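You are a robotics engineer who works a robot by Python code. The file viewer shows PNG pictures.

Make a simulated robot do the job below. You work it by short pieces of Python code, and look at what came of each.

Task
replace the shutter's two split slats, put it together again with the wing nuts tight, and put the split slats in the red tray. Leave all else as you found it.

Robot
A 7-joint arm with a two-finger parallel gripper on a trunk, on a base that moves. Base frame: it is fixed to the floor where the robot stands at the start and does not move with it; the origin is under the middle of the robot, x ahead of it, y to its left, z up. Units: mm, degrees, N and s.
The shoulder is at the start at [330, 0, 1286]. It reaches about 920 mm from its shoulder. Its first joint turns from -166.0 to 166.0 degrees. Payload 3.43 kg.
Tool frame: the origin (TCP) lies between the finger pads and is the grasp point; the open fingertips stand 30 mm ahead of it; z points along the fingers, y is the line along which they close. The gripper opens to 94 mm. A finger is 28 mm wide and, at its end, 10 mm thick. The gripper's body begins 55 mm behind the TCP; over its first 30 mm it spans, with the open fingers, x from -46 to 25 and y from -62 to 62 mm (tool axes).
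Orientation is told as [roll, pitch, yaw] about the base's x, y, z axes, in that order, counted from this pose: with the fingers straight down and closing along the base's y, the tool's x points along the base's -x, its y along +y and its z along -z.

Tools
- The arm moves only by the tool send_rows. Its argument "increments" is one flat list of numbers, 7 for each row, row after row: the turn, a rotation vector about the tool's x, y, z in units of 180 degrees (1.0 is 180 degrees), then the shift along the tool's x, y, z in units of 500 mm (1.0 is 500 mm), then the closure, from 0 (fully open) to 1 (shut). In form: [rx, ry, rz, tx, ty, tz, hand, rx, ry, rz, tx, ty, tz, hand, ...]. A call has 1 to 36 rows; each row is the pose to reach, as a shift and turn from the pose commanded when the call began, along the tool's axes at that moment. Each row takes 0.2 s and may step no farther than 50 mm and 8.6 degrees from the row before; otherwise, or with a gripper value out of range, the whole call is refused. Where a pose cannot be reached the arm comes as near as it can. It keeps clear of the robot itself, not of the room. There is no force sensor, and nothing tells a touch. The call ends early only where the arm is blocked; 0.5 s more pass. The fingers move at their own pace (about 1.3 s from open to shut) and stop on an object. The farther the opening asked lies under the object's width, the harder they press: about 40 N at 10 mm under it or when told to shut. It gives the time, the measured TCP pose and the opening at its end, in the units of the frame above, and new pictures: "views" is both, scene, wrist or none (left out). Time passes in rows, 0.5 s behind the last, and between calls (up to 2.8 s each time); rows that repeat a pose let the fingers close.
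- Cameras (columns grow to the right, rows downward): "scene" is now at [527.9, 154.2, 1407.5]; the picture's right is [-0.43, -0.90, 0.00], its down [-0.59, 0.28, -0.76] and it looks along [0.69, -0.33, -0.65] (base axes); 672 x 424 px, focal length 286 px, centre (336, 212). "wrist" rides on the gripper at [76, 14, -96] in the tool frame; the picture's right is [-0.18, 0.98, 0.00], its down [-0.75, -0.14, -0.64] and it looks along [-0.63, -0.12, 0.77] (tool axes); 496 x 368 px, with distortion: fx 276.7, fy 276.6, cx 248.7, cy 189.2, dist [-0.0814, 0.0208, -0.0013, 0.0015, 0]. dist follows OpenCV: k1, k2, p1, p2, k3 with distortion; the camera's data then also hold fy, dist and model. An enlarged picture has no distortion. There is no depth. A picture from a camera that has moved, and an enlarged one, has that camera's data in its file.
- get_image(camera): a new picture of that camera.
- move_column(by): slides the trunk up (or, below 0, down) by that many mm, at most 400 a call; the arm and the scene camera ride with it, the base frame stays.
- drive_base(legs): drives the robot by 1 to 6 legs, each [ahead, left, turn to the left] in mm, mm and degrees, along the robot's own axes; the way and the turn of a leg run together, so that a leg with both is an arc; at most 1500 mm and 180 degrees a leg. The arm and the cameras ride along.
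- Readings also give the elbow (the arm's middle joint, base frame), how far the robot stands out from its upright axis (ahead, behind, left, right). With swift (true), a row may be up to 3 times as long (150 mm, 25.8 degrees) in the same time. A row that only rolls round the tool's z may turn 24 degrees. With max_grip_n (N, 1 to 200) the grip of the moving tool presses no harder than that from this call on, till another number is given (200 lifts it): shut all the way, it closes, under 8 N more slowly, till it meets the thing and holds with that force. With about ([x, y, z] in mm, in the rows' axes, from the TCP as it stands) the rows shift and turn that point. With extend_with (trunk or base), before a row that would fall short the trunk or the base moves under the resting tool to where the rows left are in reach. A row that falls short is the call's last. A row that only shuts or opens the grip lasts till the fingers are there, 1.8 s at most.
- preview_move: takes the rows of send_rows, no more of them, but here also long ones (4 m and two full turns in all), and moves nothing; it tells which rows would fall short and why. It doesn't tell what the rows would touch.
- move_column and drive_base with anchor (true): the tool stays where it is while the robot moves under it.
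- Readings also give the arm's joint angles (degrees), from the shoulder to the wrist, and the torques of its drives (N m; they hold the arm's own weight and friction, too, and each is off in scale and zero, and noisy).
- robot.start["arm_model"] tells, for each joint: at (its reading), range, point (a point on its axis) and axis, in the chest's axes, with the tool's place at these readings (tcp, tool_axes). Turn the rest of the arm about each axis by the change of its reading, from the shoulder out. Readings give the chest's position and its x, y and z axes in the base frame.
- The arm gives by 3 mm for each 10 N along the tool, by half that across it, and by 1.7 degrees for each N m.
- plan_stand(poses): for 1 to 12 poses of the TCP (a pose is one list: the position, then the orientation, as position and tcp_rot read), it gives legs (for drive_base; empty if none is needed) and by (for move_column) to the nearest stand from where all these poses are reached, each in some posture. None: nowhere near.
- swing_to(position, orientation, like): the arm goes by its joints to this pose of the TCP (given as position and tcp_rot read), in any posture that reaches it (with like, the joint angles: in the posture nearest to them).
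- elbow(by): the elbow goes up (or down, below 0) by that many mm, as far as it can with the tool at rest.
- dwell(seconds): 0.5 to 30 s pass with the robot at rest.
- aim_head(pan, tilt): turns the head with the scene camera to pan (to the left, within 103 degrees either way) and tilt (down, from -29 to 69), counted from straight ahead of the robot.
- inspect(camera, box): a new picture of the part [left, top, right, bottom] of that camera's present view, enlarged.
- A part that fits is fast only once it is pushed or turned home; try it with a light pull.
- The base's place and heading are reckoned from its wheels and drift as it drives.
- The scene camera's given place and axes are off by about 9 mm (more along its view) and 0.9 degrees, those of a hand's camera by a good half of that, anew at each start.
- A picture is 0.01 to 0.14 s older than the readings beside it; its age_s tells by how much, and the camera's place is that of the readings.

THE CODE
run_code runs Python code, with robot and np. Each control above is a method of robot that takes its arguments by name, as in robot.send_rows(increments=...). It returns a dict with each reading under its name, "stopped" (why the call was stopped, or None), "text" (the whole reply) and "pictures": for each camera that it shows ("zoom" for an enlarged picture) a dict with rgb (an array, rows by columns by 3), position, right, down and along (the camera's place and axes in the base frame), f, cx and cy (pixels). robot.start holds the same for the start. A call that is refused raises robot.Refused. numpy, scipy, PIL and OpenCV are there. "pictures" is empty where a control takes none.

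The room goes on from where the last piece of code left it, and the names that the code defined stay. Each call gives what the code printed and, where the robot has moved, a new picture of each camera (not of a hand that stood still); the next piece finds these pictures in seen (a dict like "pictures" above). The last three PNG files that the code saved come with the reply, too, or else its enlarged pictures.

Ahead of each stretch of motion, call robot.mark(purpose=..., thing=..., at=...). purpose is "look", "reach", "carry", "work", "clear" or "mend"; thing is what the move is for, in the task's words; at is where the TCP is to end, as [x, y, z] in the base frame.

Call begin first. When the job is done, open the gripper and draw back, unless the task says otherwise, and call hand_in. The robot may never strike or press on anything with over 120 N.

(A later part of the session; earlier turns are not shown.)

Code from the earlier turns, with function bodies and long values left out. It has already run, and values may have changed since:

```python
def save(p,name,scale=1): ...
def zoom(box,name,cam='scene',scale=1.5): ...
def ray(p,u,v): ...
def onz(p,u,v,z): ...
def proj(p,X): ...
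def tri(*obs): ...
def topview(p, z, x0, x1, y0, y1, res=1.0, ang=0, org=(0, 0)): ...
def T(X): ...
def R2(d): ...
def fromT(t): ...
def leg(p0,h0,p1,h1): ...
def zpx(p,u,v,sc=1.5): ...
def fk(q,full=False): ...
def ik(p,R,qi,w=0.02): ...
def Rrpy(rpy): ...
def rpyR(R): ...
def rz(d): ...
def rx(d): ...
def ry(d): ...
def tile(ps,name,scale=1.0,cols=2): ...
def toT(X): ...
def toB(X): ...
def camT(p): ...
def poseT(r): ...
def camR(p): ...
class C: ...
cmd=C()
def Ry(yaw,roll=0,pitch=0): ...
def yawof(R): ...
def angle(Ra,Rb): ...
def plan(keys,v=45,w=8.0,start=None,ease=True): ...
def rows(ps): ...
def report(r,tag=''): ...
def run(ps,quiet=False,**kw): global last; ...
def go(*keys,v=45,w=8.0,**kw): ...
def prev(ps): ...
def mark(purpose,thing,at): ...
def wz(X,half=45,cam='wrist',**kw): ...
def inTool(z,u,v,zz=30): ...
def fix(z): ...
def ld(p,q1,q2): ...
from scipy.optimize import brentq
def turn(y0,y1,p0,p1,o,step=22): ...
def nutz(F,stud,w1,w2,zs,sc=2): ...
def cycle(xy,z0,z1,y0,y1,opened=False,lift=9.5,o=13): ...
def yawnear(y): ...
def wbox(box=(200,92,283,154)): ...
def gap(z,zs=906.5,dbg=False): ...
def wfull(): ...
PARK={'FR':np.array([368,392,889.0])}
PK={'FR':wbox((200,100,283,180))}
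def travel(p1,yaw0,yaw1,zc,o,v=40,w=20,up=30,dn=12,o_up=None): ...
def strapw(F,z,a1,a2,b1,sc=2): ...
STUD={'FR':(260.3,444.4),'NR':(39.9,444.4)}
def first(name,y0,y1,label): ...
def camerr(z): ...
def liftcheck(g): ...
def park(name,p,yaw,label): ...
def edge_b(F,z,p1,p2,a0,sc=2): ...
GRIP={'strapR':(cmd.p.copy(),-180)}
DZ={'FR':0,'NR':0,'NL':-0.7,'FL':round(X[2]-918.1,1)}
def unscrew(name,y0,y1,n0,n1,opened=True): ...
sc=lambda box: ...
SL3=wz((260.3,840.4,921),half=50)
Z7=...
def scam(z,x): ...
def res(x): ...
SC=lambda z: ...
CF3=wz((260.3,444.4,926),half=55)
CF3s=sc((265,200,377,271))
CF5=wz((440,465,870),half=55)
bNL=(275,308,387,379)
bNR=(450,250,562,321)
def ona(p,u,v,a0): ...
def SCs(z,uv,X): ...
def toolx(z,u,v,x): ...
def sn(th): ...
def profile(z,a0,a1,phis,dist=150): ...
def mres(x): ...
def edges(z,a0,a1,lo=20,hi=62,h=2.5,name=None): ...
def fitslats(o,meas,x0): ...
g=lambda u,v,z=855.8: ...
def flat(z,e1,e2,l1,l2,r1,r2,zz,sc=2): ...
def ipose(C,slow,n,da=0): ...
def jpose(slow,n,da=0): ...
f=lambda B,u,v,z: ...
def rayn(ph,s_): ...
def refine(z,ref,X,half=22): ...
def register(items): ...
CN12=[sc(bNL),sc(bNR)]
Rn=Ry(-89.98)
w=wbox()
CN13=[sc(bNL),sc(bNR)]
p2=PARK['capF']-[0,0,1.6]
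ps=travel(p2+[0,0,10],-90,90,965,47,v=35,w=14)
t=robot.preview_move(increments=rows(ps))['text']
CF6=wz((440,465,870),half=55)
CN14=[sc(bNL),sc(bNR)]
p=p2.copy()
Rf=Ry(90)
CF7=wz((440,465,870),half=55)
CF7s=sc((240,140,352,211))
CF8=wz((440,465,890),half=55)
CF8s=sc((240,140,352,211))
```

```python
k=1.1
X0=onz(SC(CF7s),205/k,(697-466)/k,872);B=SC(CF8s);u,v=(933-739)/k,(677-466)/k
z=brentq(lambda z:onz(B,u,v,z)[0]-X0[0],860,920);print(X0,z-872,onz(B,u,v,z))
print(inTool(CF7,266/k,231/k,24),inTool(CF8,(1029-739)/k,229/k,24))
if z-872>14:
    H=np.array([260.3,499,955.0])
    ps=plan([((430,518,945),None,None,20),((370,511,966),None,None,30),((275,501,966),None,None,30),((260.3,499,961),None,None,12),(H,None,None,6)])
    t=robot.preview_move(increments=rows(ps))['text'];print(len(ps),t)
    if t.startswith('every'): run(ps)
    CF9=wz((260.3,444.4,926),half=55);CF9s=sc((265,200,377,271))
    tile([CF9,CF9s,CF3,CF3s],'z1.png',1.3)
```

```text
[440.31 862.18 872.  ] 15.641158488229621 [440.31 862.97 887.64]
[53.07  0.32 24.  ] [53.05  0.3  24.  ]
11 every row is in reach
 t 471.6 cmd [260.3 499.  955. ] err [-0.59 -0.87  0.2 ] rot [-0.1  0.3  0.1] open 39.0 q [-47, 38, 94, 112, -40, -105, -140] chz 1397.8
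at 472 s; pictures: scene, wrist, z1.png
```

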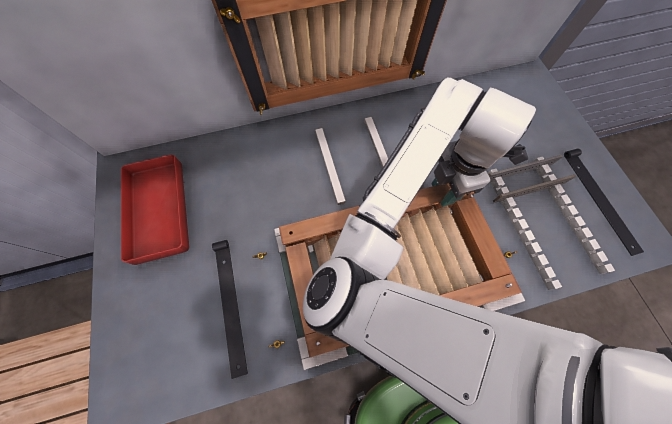

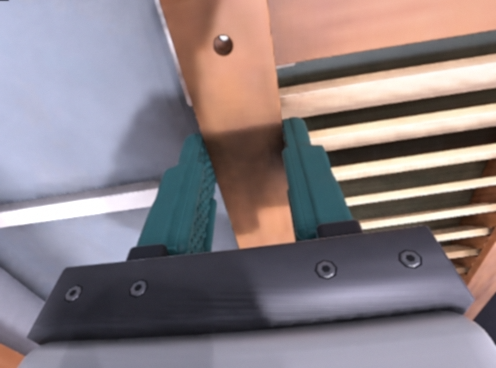

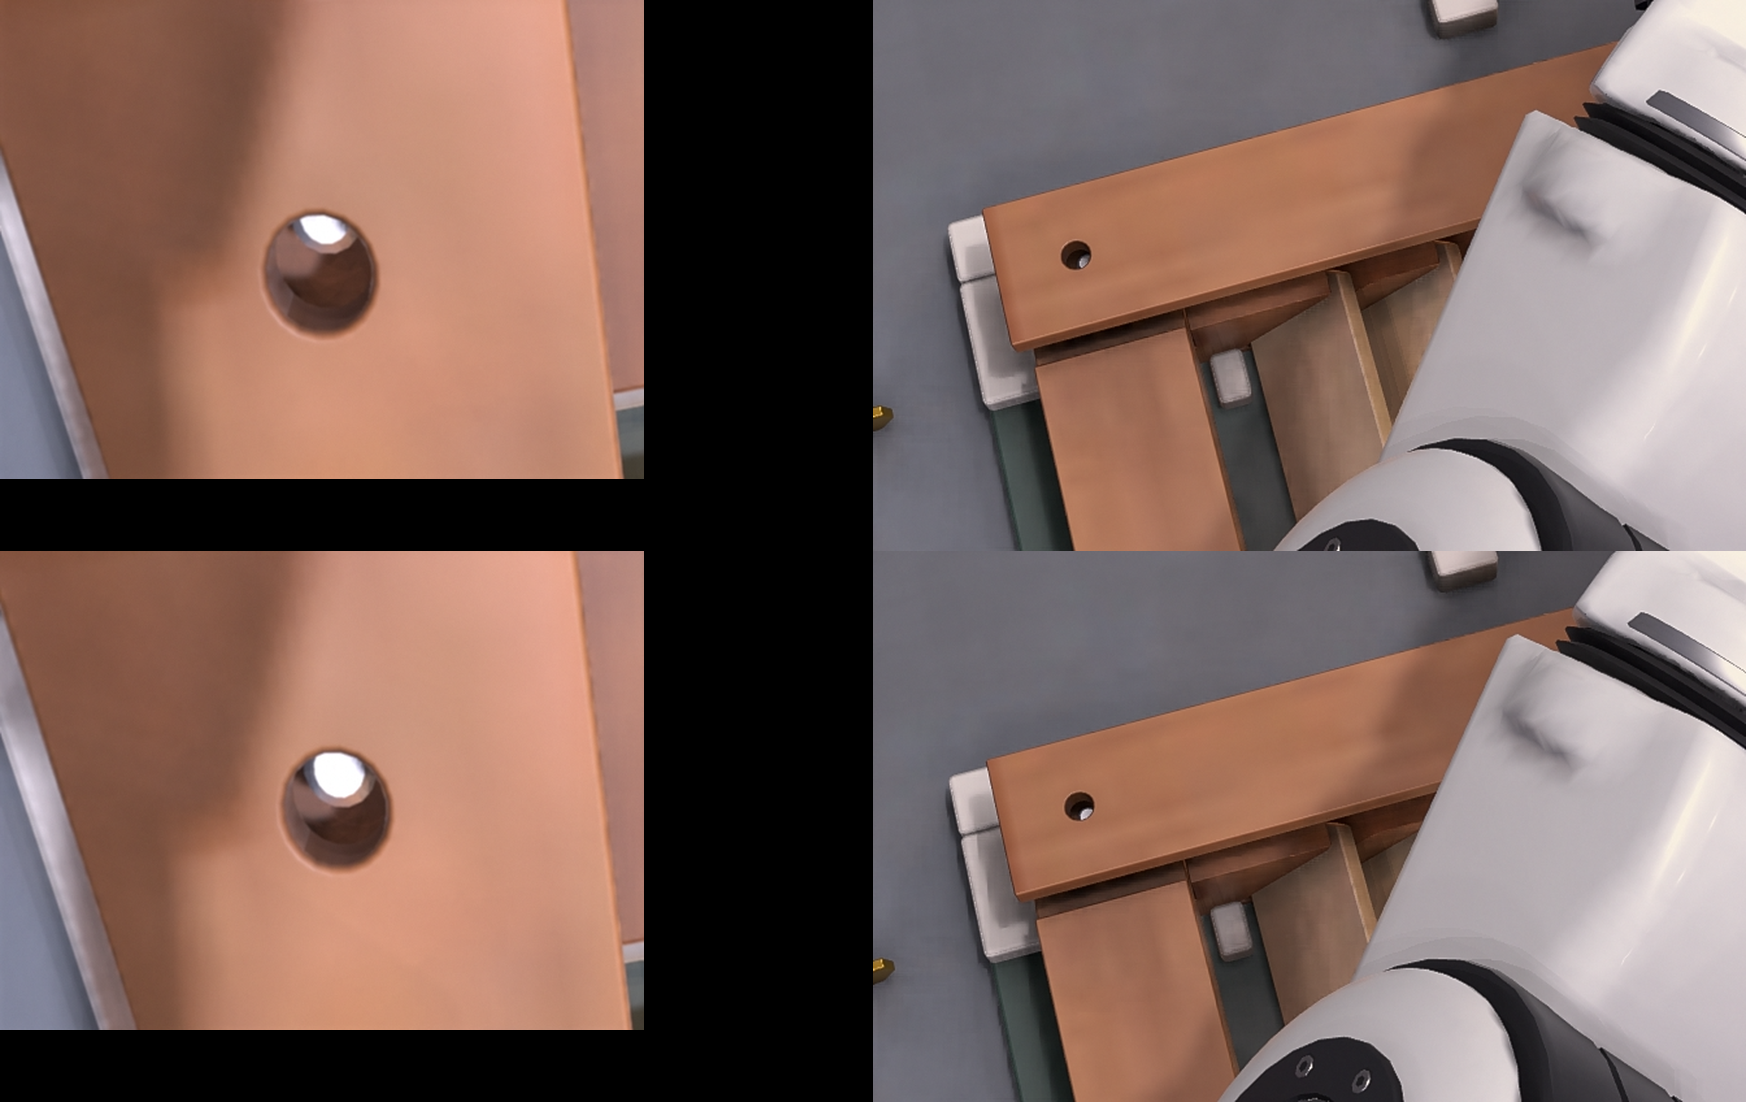

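```python
k=1.3;F=fix(CF9)
dR=onz(F,321/k,274/k,931)-onz(F,323.5/k,218/k,918.1)
cm=register([(CF9s,['FLblk'])])
sl=onz(SC(Z7['FL']),166,204,917.3)
for z in(925,927,929): print(z,onz(cm(CF9s),(1076-873)/k,255/k,z)-sl)
dL=onz(cm(CF9s),(1076-873)/k,255/k,927)-sl;print(dR,dL)
th=np.degrees((dL[0]-dR[0])/396);da=-(dR[0]+(dL[0]-dR[0])*55/396)+0.2;db=-(dR[1]+dL[1])/2;print(th,da,db)
assert abs(th)<0.4 and abs(da)<1.5 and abs(db)<2
Rf=Ry(90+th);p=np.array([260.3+da,499+db,929.6])
run(plan([(p+[0,0,24],Rf,None,3),(p+[0,0,12],Rf,None,3)]))
CF10=wz((260.3,444.4,916),half=55);CF10s=sc((265,200,377,271));print(camerr(CF10))
tile([CF10,CF10s],'z1.png',1.3)
```

```text
FLblk 0.98 [-1.36 -1.49]
cam shift [-0.64 -0.36 -0.29] res [0. 0.]
925 [0.41 1.81 7.7 ]
927 [-0.29  1.66  9.7 ]
929 [-0.98  1.51 11.7 ]
[-0.44  1.3  12.9 ] [-0.29  1.66  9.7 ]
0.02226244683066579 0.6185288906140145 -1.4807078281745873
 t 473.1 cmd [260.92 497.52 941.6 ] err [-0.67 -0.67  0.  ] rot [-0.1   0.3   0.08] open 39.0 q [-48, 37, 95, 110, -38, -103, -140] chz 1397.8 
[-0.58 -0.69  0.87]
at 473 s; pictures: scene, wrist, z1.png
```

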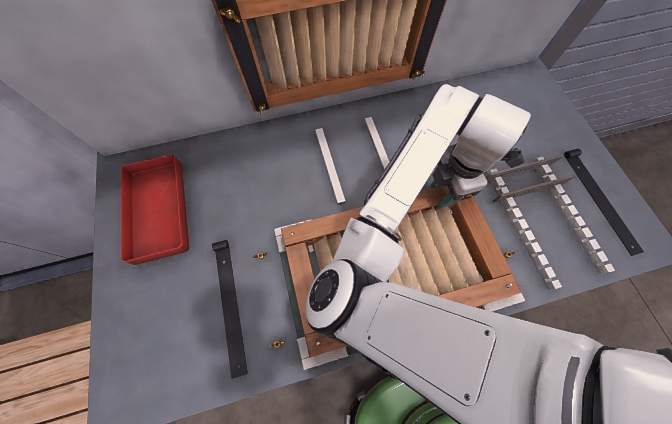

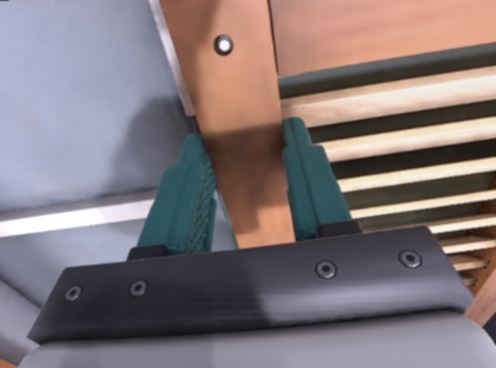

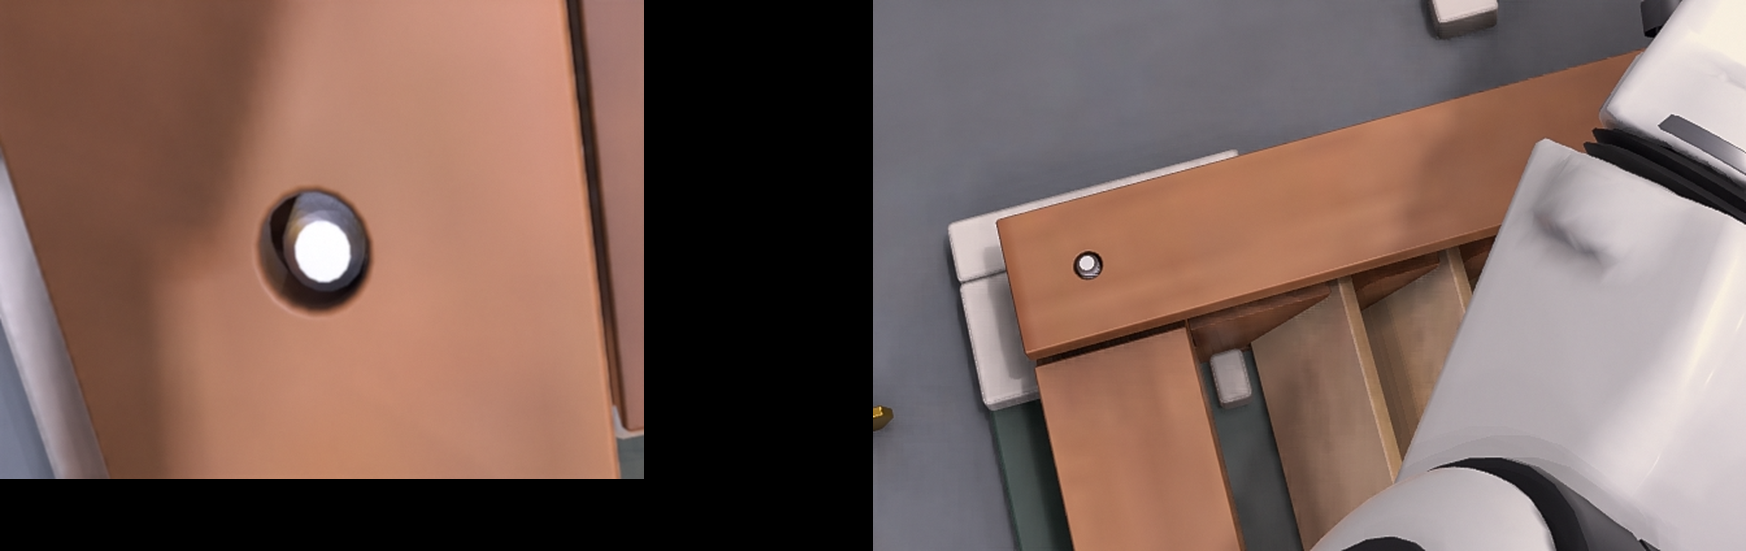

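```python
run(plan([(p,Rf,None,4)]));CF11=wz((260.3,444.4,912),half=55);print(camerr(CF11))
assert camerr(CF11)[2]<3.5
mark('clear','far cover strip',p+[0,0,35])
run([(p,Rf,47)]);CF12=wz((260.3,444.4,912),half=55);CF12s=sc((265,200,377,271))
p=PARK['strapL'].copy();mark('reach','left hinge strap',p)
p0=cmd.p.copy()
ps=plan([(p0+[0,0,16],None,47,10),((258,530,975),Ry(85),None,30),((212,930,975),Ry(8),39,45),((205,1005,925),Ry(0),38,35),(p+[0,0,12],None,None,22)],w=8.4)
t=robot.preview_move(increments=rows(ps))['text'];print(len(ps),t)
if t.startswith('every'): run(ps)
SL5=wz((260,1010,853),half=50);SL5b=wz((205,1010,853),half=80)
tile([CF12,CF12s,SL5,SL5b],'z1.png',1.2)
```

```text
t 474.3 cmd [260.92 497.52 929.6 ] err [ 0.78 -1.4   0.9 ] rot [-0.    0.3  -0.02] open 39.0 q [-48, 37, 96, 109, -38, -102, -139] chz 1397.8 
[ 0.07 -0.05  1.65]
 t 475.3 cmd [260.92 497.52 929.6 ] err [-0.23  0.25  0.1 ] rot [-0.    0.3   0.08] open 47.1 q [-48, 37, 96, 109, -38, -102, -139] chz 1397.8 
18 every row is in reach
 t 479.9 cmd [ 205.  1010.   890.8] err [-1.46  0.3   2.1 ] rot [0.  0.  0.3] open 37.9 q [-87, 71, 115, 72, -78, -61, 17] chz 1397.4
at 480 s; pictures: scene, wrist, z1.png
```

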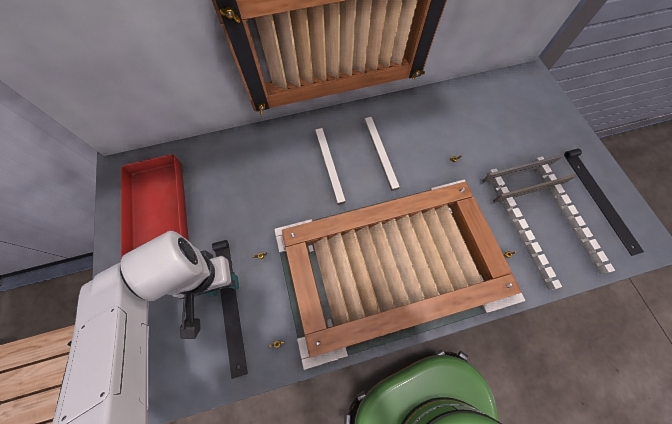

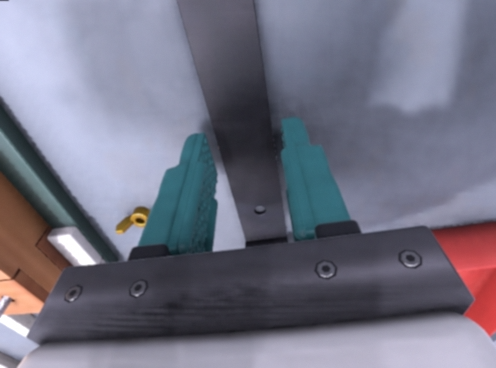

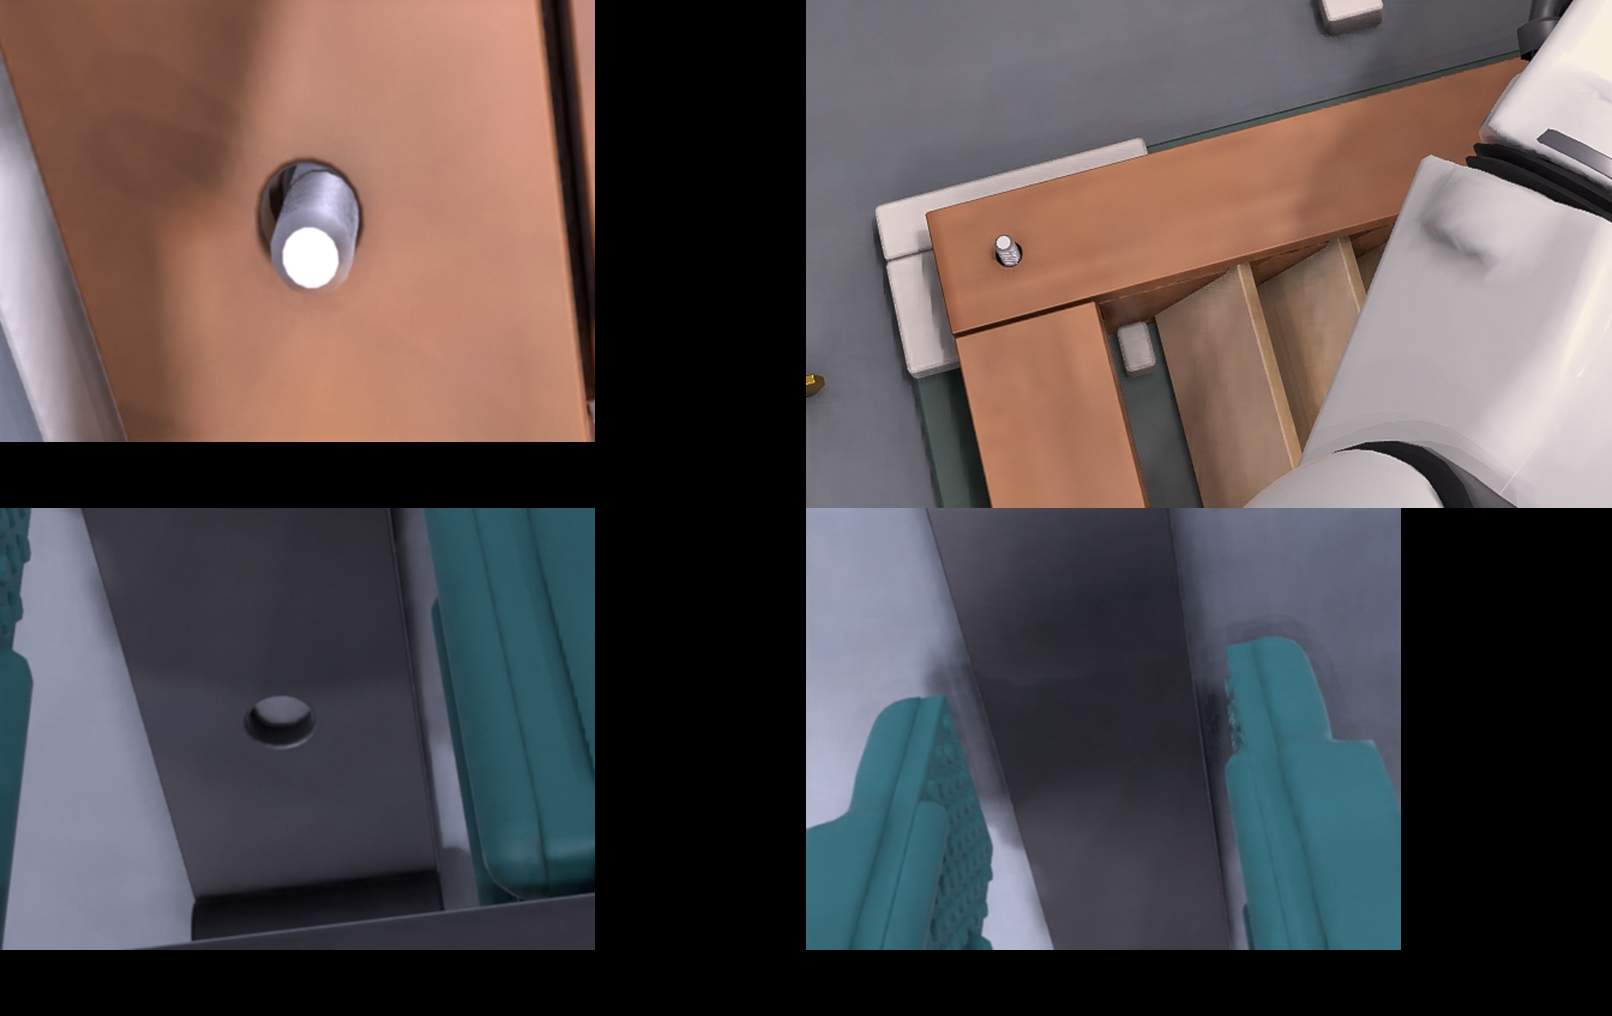

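```python
p=np.array([205,1009.7,878.3])
run([(p+[0,0,5],cmd.R,37),(p,cmd.R,37),(p,cmd.R,18)]);assert 29<last['opening']<33
SL6=wz((260,1010,853),half=50);print(camerr(SL6))
H=np.array([205,840.4,951]);mark('carry','left hinge strap',(205,840.4,935))
ps=plan([(p+[0,0,12],None,None,6),((205,1003,925),None,None,22),((205,940,962),None,None,30),((205,850,962),None,None,30),((205,840.4,957),None,None,10),(H,None,None,5)])
run(ps)
SL7=wz((260.3,840.4,921),half=50);SL7s=[sc((280,305,392,376)),sc((265,200,377,271))];SL7b=wz((215,840,912),half=90)
tile([SL7,SL7s[0],SL3,SL7s[1]],'z1.png',1.3)
```

```text
t 481.2 cmd [ 205.  1009.7  878.3] err [-0.52 -0.48  1.  ] rot [0. 0. 0.] open 31.6 q [-87, 70, 115, 70, -77, -61, 18] chz 1397.4 
[-1.24  0.45  1.42]
 t 484.1 cmd [205.  840.4 951. ] err [0.25 0.63 1.2 ] rot [ 0.  -0.1  0.1] open 31.4 q [-86, 75, 117, 106, -67, -69, -18] chz 1399.5
at 484 s; pictures: scene, wrist, z1.png
```

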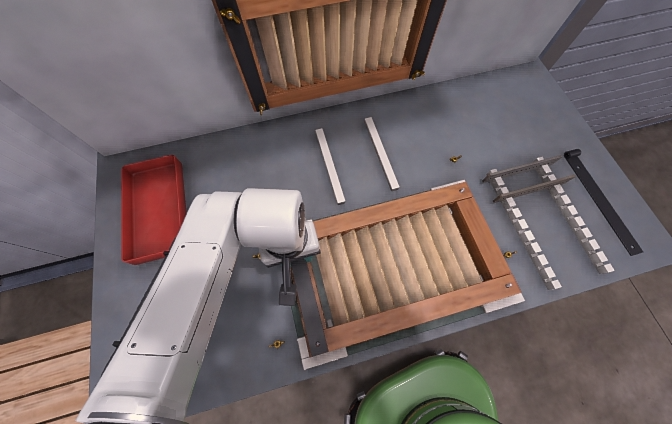

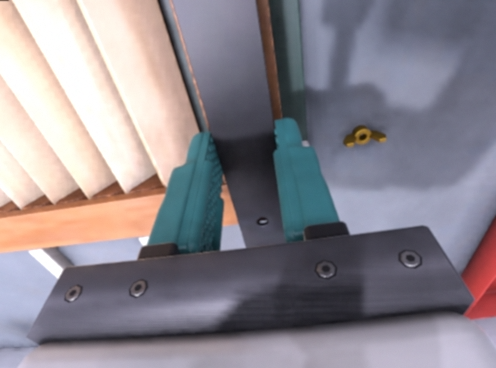

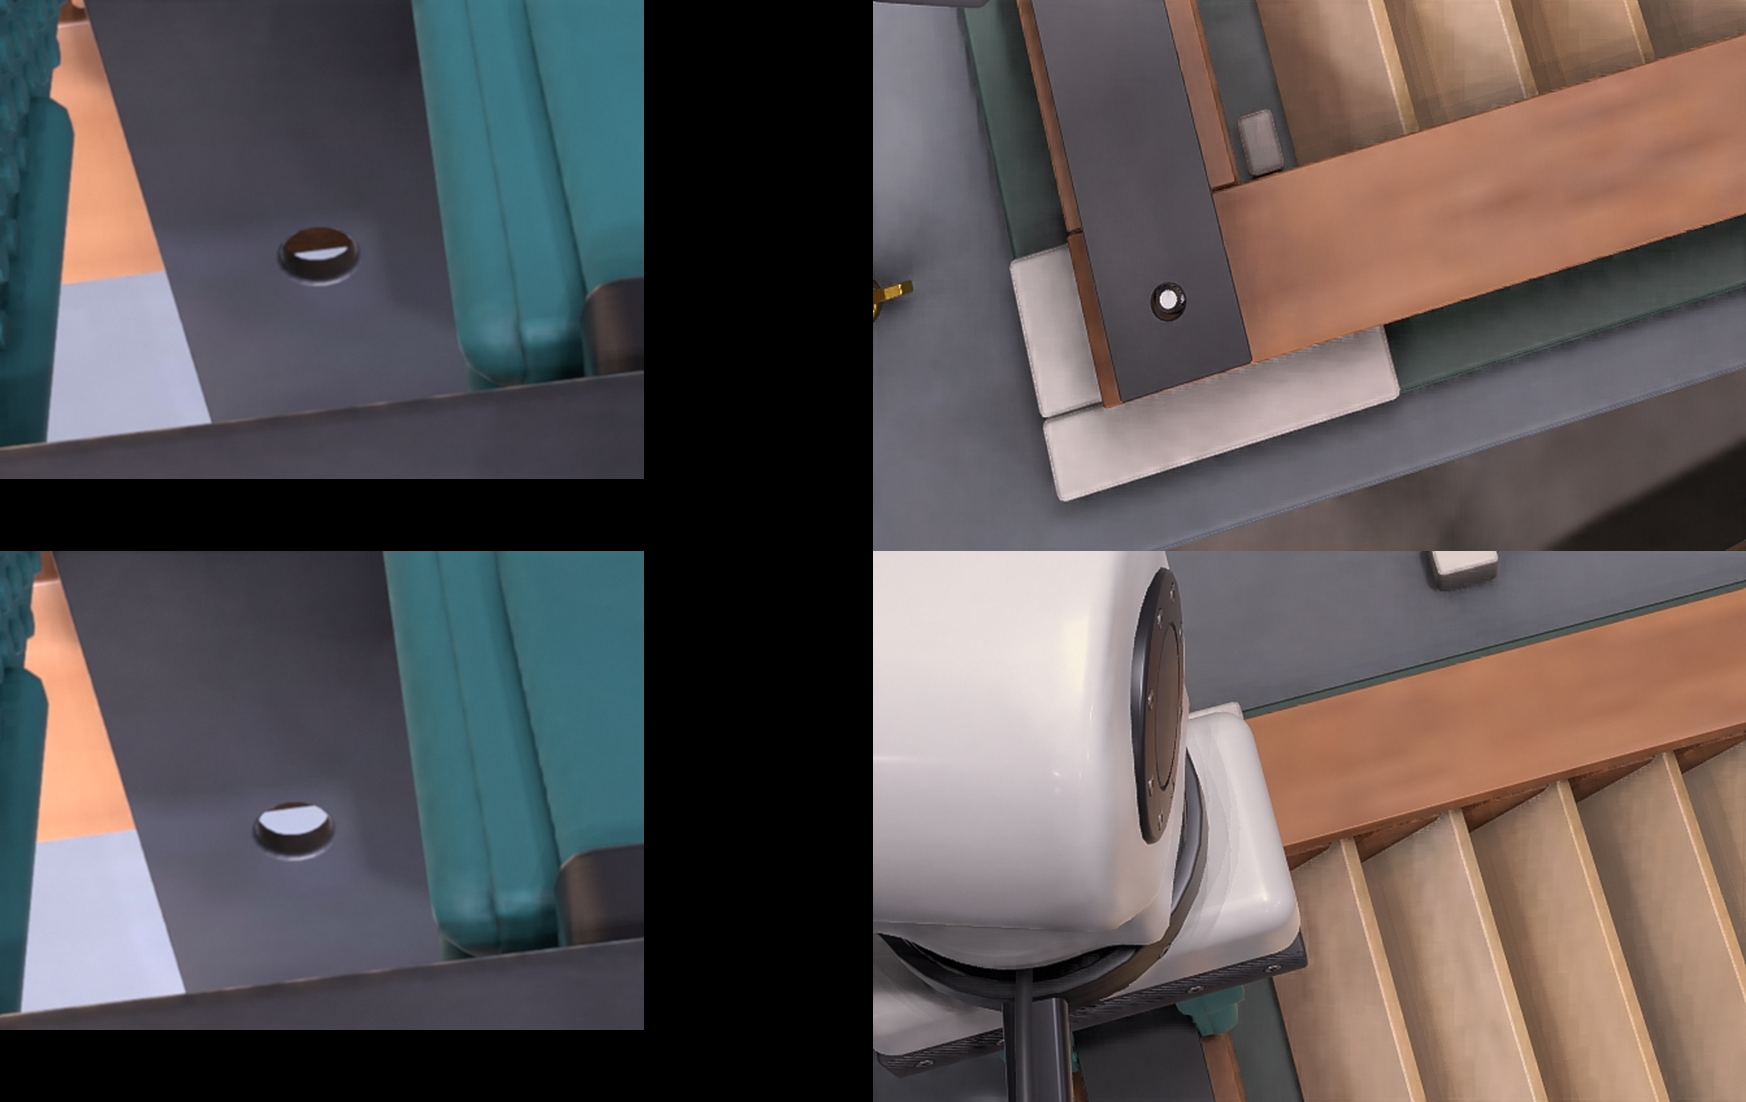

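```python
p=np.array([205.3,840.1,934.8]);Rl=Ry(-0.1)
run(plan([(p+[0,0,15],Rl,None,2),(p+[0,0,6],Rl,None,3)]))
SL8=wz((260.3,840.4,914),half=50);SL8s=sc((280,305,392,376));print(camerr(SL8))
tile([SL8,SL8s],'z1.png',1.2)
```

```text
t 485.4 cmd [205.3 840.1 940.8] err [-0.15  0.63  0.1 ] rot [-0.  -0.1  0.2] open 31.4 q [-86, 74, 118, 105, -66, -68, -18] chz 1399.5 
[-1.47 -0.33 -0.64]
at 485 s; pictures: scene, wrist, z1.png
```

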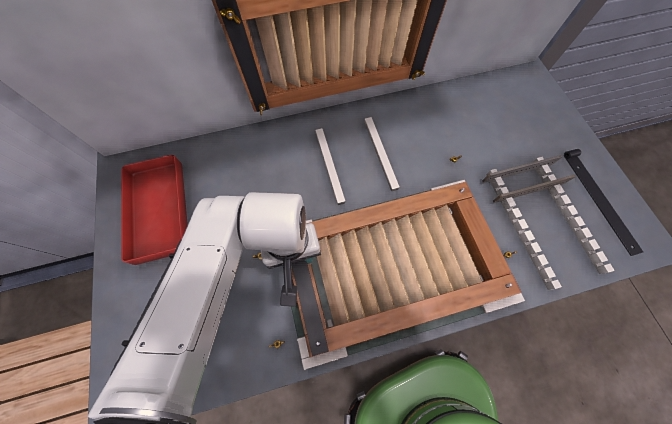

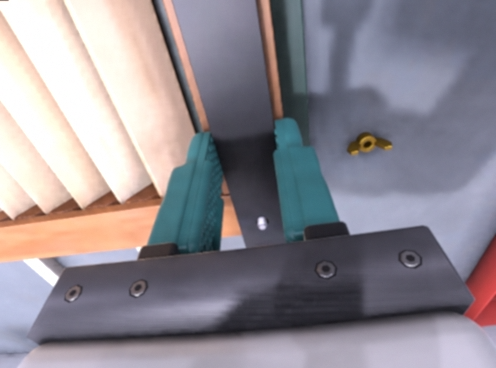

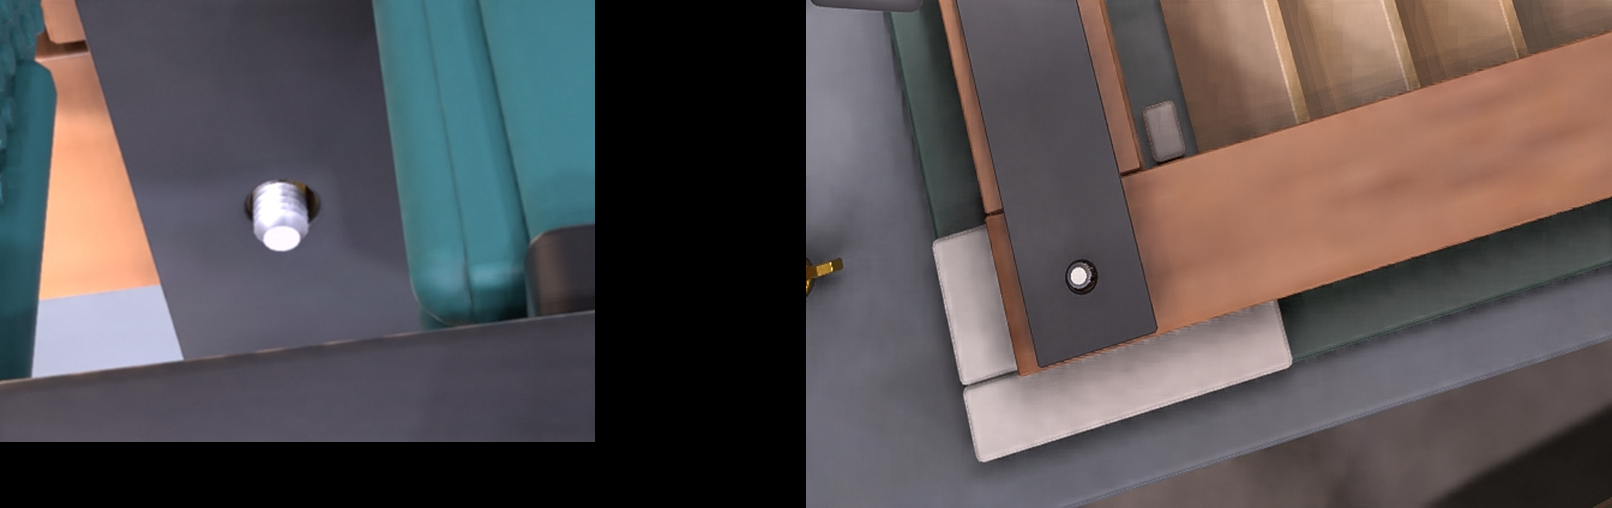

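```python
run([(p+[0,0,3],Rl,18),(p+[0,0,0.3],Rl,18)]);print(camerr(wbox()))
mark('clear','left hinge strap',p+[0,0,30])
run([(cmd.p,Rl,38)])
pn=np.array([250,926,903.]);mark('reach','far left wing nut',pn)
ps=travel(pn,0,90,965,14,w=8.3,v=35)
t=robot.preview_move(increments=rows(ps))['text'];print(len(ps),t)
if t.startswith('every'): run(ps)
Q1=wz((250,926,857),half=50);save(Q1,'z1.png',2)
```

```text
t 486.1 cmd [205.3 840.1 935.1] err [-0.1  -0.79  0.6 ] rot [0.  0.  0.1] open 31.4 q [-86, 74, 118, 104, -66, -68, -18] chz 1399.5 
[ 0.01 -0.15  0.91]
 t 487.1 cmd [205.3 840.1 935.1] err [-0.08 -0.43  0.5 ] rot [0.  0.  0.1] open 37.4 q [-86, 74, 118, 104, -66, -68, -18] chz 1399.5 
18 every row is in reach
 t 491.0 cmd [250. 926. 903.] err [-0.86  0.48 -0.1 ] rot [-0.   0.2  0.1] open 13.7 q [-86, 63, 105, 83, -64, -74, -86] chz 1397.7
at 491 s; pictures: scene, wrist, z1.png
```

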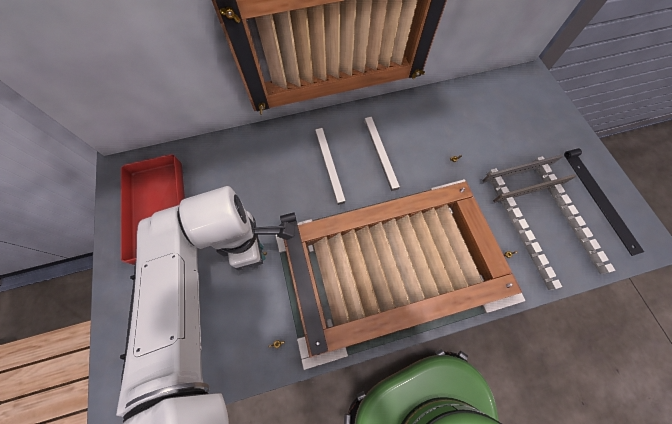

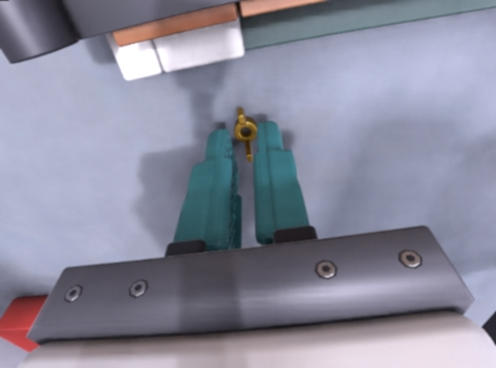

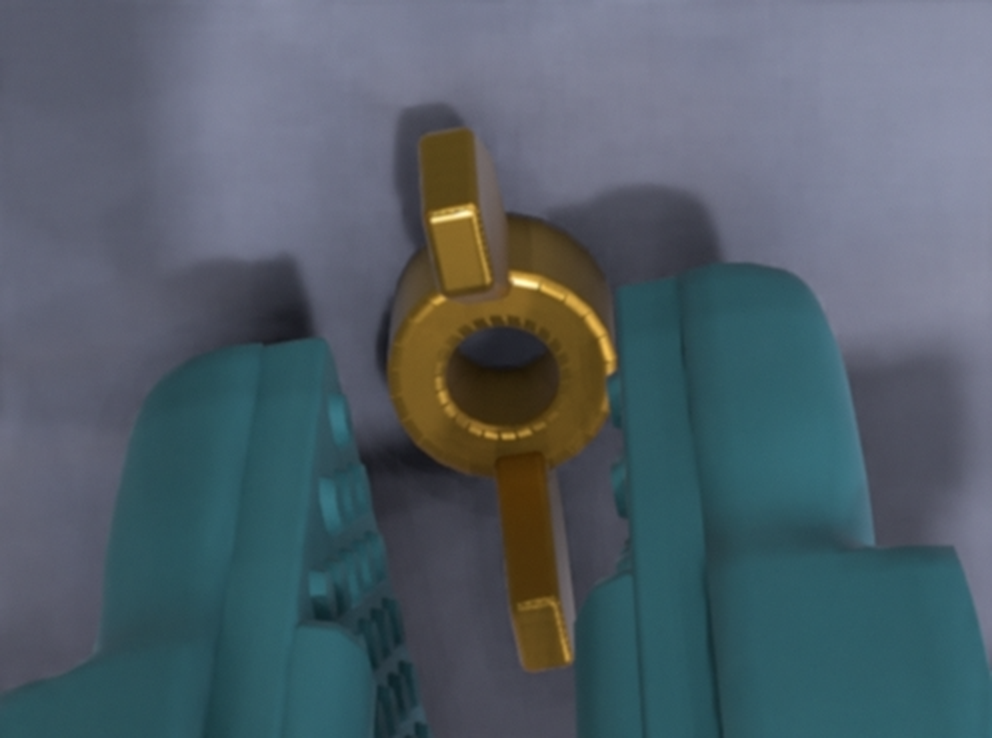

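```python
print(cmd.p, cmd.o)
print(PARK, GRIP)
print(onz(fix(Q1),502/2,377/2,856.3))
print(last['text'])
```

```text
[250. 926. 903.] 14
{'FR': array([368., 392., 889.]), 'NR': array([100. , 378. , 888.5]), 'strapR': array([205. ,  90. , 879.4]), 'NL': array([ 60. , 925. , 888.5]), 'FL': array([250., 925., 888.]), 'strapL': array([ 205. , 1010. ,  878.8]), 'capF': array([440. , 519. , 898.3]), 'capN': array([362. , 670. , 896.8]), 'old1': array([285.5, 257. , 920.3]), 'old2': array([228.5, 257. , 918.3])} {'strapR': (array([205. , 444.4, 935.8]), -180), 'strapL': (array([205. , 840.4, 935. ]), 0), 'capF': (array([260. , 499. , 931.5]), 90), 'capN': (array([ 40.2, 650. , 930.3]), -90)}
[250.85 925.29 856.3 ]
clock: 491.0
position: [1512.1, 64.5, 902.9]
tcp_rot: [0.2, 0.0, 37.3]
opening: 13.7
joint angles: [-85.5, 62.7, 105.0, 82.7, -63.6, -73.5, -85.8]
joint torques: [1.68, 16.88, -7.08, 3.58, -1.01, -0.04, 0.36]
elbow: [1329.4, 316.8, 1217.4]
joints allow a turn about the tool's z of: [260.0, -120.0]
trunk travel left (down, up): [-594.0, 16.0]
robot x, y, heading: [821.6, 354.6, -43.8]
stands out: [750.0, 450.0, 411.0, 342.0]
chest position: [1063.7, 126.7, 1397.7]
chest axes: [[0.7223, -0.6915, -0.0002], [0.6915, 0.7223, -0.0001], [0.0002, 0.0, 1.0]]
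head pan, tilt: [-24.9, 68.7]
at 491 s; pictures: none, as the robot has not moved
```

```python
s=camT(robot.get_image(camera='scene')['pictures']['scene']);save(s,'s.png',2)
w=wfull();save(w,'w.png',2)
tile([Q1,PK['FL']] if 'FL' in PK else [Q1],'q.png',1.5)
print(list(PK.keys()), STUD, DZ)
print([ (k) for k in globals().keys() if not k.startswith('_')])
```

```text
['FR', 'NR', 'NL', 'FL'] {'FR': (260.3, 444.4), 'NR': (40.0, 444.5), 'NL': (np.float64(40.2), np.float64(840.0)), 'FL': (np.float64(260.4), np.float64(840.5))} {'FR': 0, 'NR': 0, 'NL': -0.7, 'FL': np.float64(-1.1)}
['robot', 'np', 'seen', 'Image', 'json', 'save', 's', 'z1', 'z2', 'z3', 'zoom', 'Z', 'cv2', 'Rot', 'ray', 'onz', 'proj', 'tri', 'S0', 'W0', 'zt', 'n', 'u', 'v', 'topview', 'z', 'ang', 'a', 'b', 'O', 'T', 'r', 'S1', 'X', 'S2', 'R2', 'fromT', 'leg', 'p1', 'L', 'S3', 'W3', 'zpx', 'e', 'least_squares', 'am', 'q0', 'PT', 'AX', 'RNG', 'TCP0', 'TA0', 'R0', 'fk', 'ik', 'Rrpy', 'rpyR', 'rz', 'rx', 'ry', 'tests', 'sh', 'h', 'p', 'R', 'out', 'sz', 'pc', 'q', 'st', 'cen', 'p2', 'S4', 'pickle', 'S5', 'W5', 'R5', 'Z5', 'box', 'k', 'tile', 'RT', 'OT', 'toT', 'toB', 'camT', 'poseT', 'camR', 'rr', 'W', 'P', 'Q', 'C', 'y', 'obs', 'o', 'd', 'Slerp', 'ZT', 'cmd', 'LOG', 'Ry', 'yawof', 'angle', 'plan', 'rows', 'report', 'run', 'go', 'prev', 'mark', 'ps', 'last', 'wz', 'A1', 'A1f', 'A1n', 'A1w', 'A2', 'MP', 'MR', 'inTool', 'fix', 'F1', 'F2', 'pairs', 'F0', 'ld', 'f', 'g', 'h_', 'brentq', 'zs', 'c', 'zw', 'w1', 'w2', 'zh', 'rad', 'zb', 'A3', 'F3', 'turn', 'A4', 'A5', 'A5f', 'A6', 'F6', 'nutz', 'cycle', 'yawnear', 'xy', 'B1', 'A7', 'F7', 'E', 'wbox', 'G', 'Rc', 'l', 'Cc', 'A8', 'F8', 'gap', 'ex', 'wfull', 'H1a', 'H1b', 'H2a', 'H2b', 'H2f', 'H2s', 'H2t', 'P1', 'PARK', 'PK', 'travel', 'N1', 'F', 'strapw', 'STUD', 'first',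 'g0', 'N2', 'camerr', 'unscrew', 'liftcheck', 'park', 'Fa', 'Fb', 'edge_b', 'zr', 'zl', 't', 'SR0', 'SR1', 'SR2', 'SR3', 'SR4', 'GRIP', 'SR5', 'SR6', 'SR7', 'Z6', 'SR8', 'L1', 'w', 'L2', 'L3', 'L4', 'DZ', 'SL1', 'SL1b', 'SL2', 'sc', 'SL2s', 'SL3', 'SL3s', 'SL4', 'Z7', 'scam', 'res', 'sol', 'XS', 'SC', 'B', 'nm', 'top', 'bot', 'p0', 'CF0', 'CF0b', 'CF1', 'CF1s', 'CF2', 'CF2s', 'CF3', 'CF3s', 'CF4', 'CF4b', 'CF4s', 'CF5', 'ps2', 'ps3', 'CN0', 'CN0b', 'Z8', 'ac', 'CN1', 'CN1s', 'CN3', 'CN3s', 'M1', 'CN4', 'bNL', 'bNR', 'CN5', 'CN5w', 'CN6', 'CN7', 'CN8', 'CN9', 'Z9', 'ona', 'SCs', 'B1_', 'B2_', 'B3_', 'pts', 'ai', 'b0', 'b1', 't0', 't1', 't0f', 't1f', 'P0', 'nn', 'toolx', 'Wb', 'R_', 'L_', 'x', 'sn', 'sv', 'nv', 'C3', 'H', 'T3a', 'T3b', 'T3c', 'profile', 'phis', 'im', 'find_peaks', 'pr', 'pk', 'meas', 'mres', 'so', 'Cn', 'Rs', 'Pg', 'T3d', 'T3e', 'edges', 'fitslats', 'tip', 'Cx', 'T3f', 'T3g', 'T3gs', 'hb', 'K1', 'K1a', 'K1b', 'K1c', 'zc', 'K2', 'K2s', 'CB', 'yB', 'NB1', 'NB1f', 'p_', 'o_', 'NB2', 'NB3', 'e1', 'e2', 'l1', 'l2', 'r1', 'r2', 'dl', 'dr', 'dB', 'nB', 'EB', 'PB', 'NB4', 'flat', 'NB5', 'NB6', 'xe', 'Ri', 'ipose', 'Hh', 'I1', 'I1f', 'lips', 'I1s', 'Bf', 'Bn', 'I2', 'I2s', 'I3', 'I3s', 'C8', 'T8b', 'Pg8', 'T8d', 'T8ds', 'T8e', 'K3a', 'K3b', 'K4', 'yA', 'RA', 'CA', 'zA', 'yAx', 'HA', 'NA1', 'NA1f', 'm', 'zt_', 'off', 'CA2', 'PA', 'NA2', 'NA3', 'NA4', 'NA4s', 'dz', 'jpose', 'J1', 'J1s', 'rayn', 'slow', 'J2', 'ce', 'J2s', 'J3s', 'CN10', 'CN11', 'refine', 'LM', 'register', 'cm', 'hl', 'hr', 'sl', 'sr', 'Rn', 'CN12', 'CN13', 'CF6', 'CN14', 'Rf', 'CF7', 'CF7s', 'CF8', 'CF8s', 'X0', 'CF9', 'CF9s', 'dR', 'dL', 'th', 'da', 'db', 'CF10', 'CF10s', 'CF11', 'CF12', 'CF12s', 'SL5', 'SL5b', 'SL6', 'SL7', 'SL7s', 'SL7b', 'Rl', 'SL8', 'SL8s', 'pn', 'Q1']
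at 491 s; pictures: s.png, w.png, q.png
```

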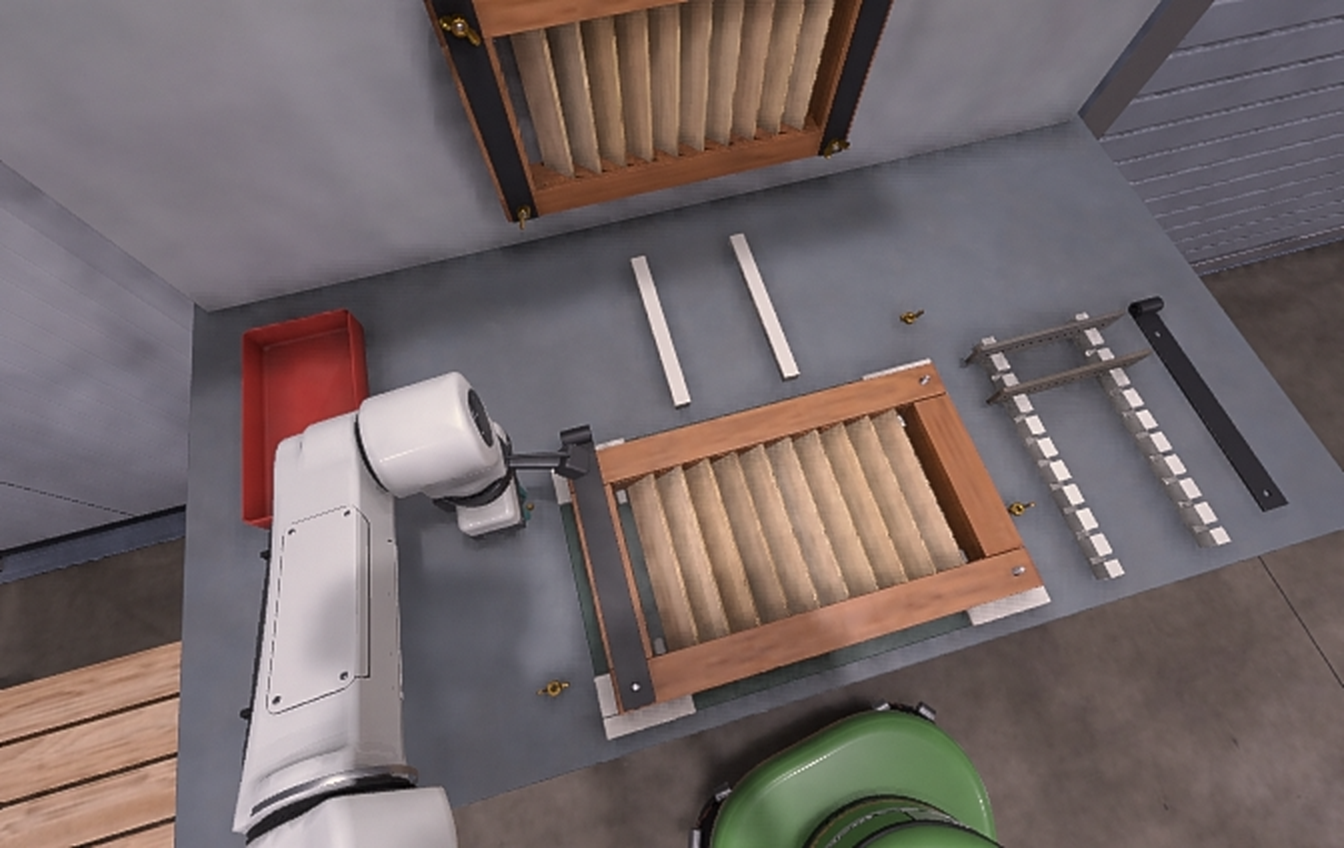

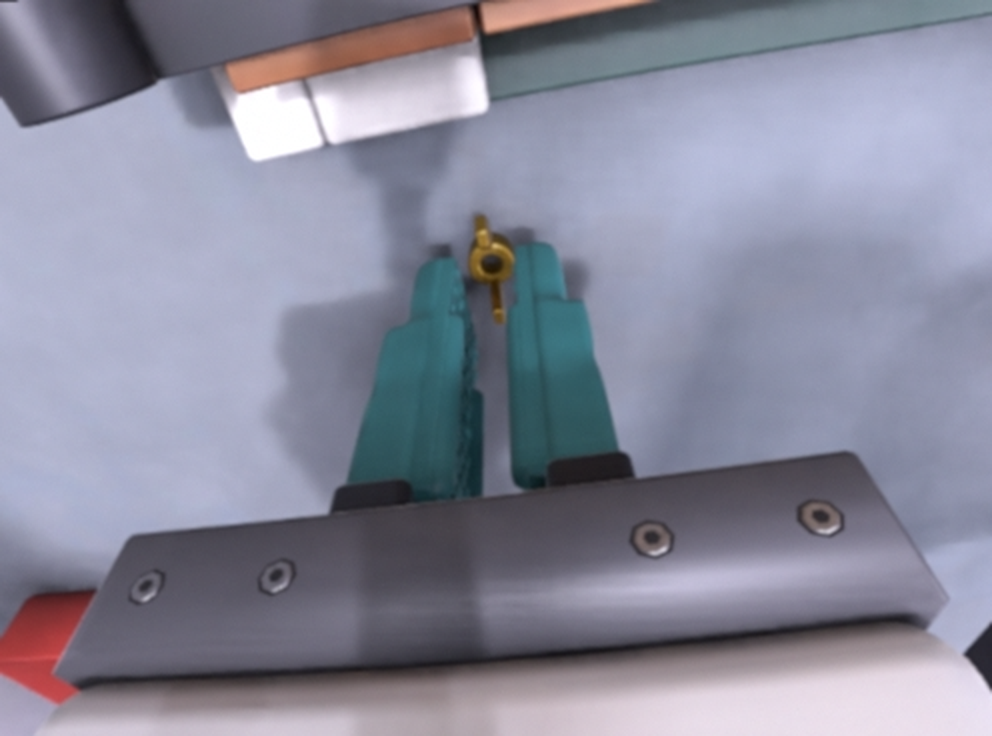

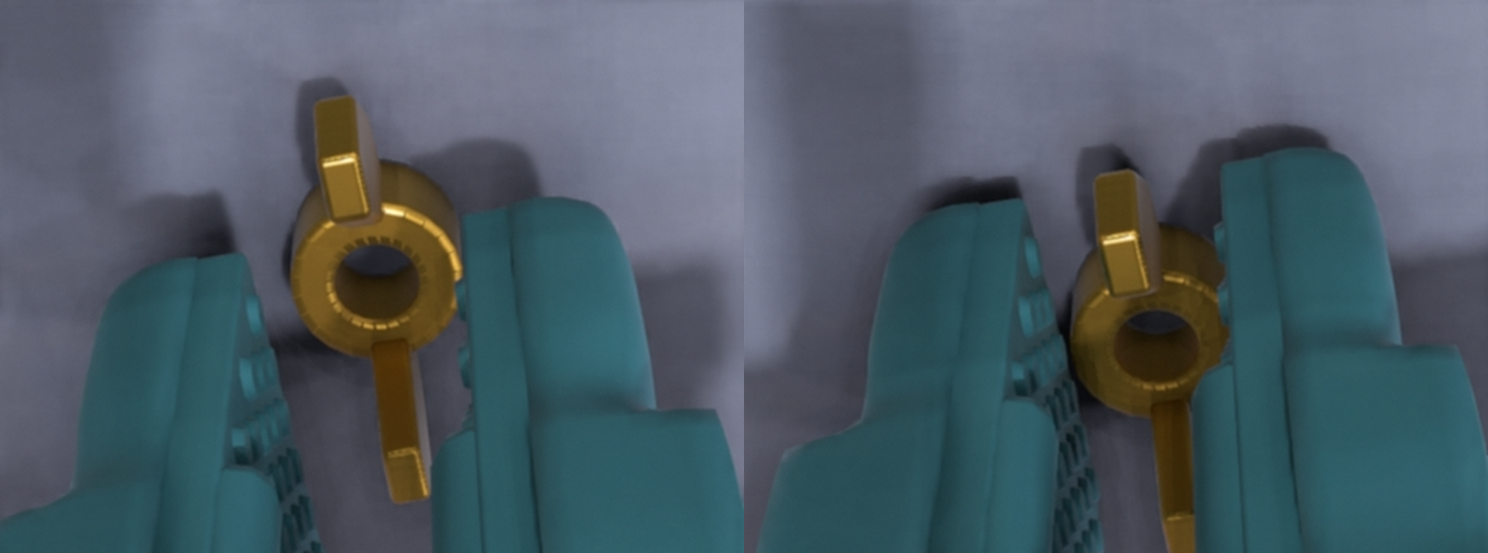

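```python
save(PK['FL'],'a.png',2);save(Q1,'b.png',2)
print(PK['FL']['cmd'][0],Q1['cmd'][0], camerr(PK['FL']),camerr(Q1))
for z in (855.5,856.3,857):
    print(z,onz(fix(PK['FL']),277.3,226.7,z),onz(fix(Q1),251,188.5,z))
```

```text
[250. 925. 888.] [250. 926. 903.] [ 0.25 -1.51 -0.63] [-1.77  0.6   1.3 ]
855.5 [249.92 926.82 855.5 ] [250.94 925.71 855.5 ]
856.3 [249.83 926.34 856.3 ] [250.85 925.29 856.3 ]
857 [249.75 925.91 857.  ] [250.77 924.92 857.  ]
at 491 s; pictures: a.png, b.png
```

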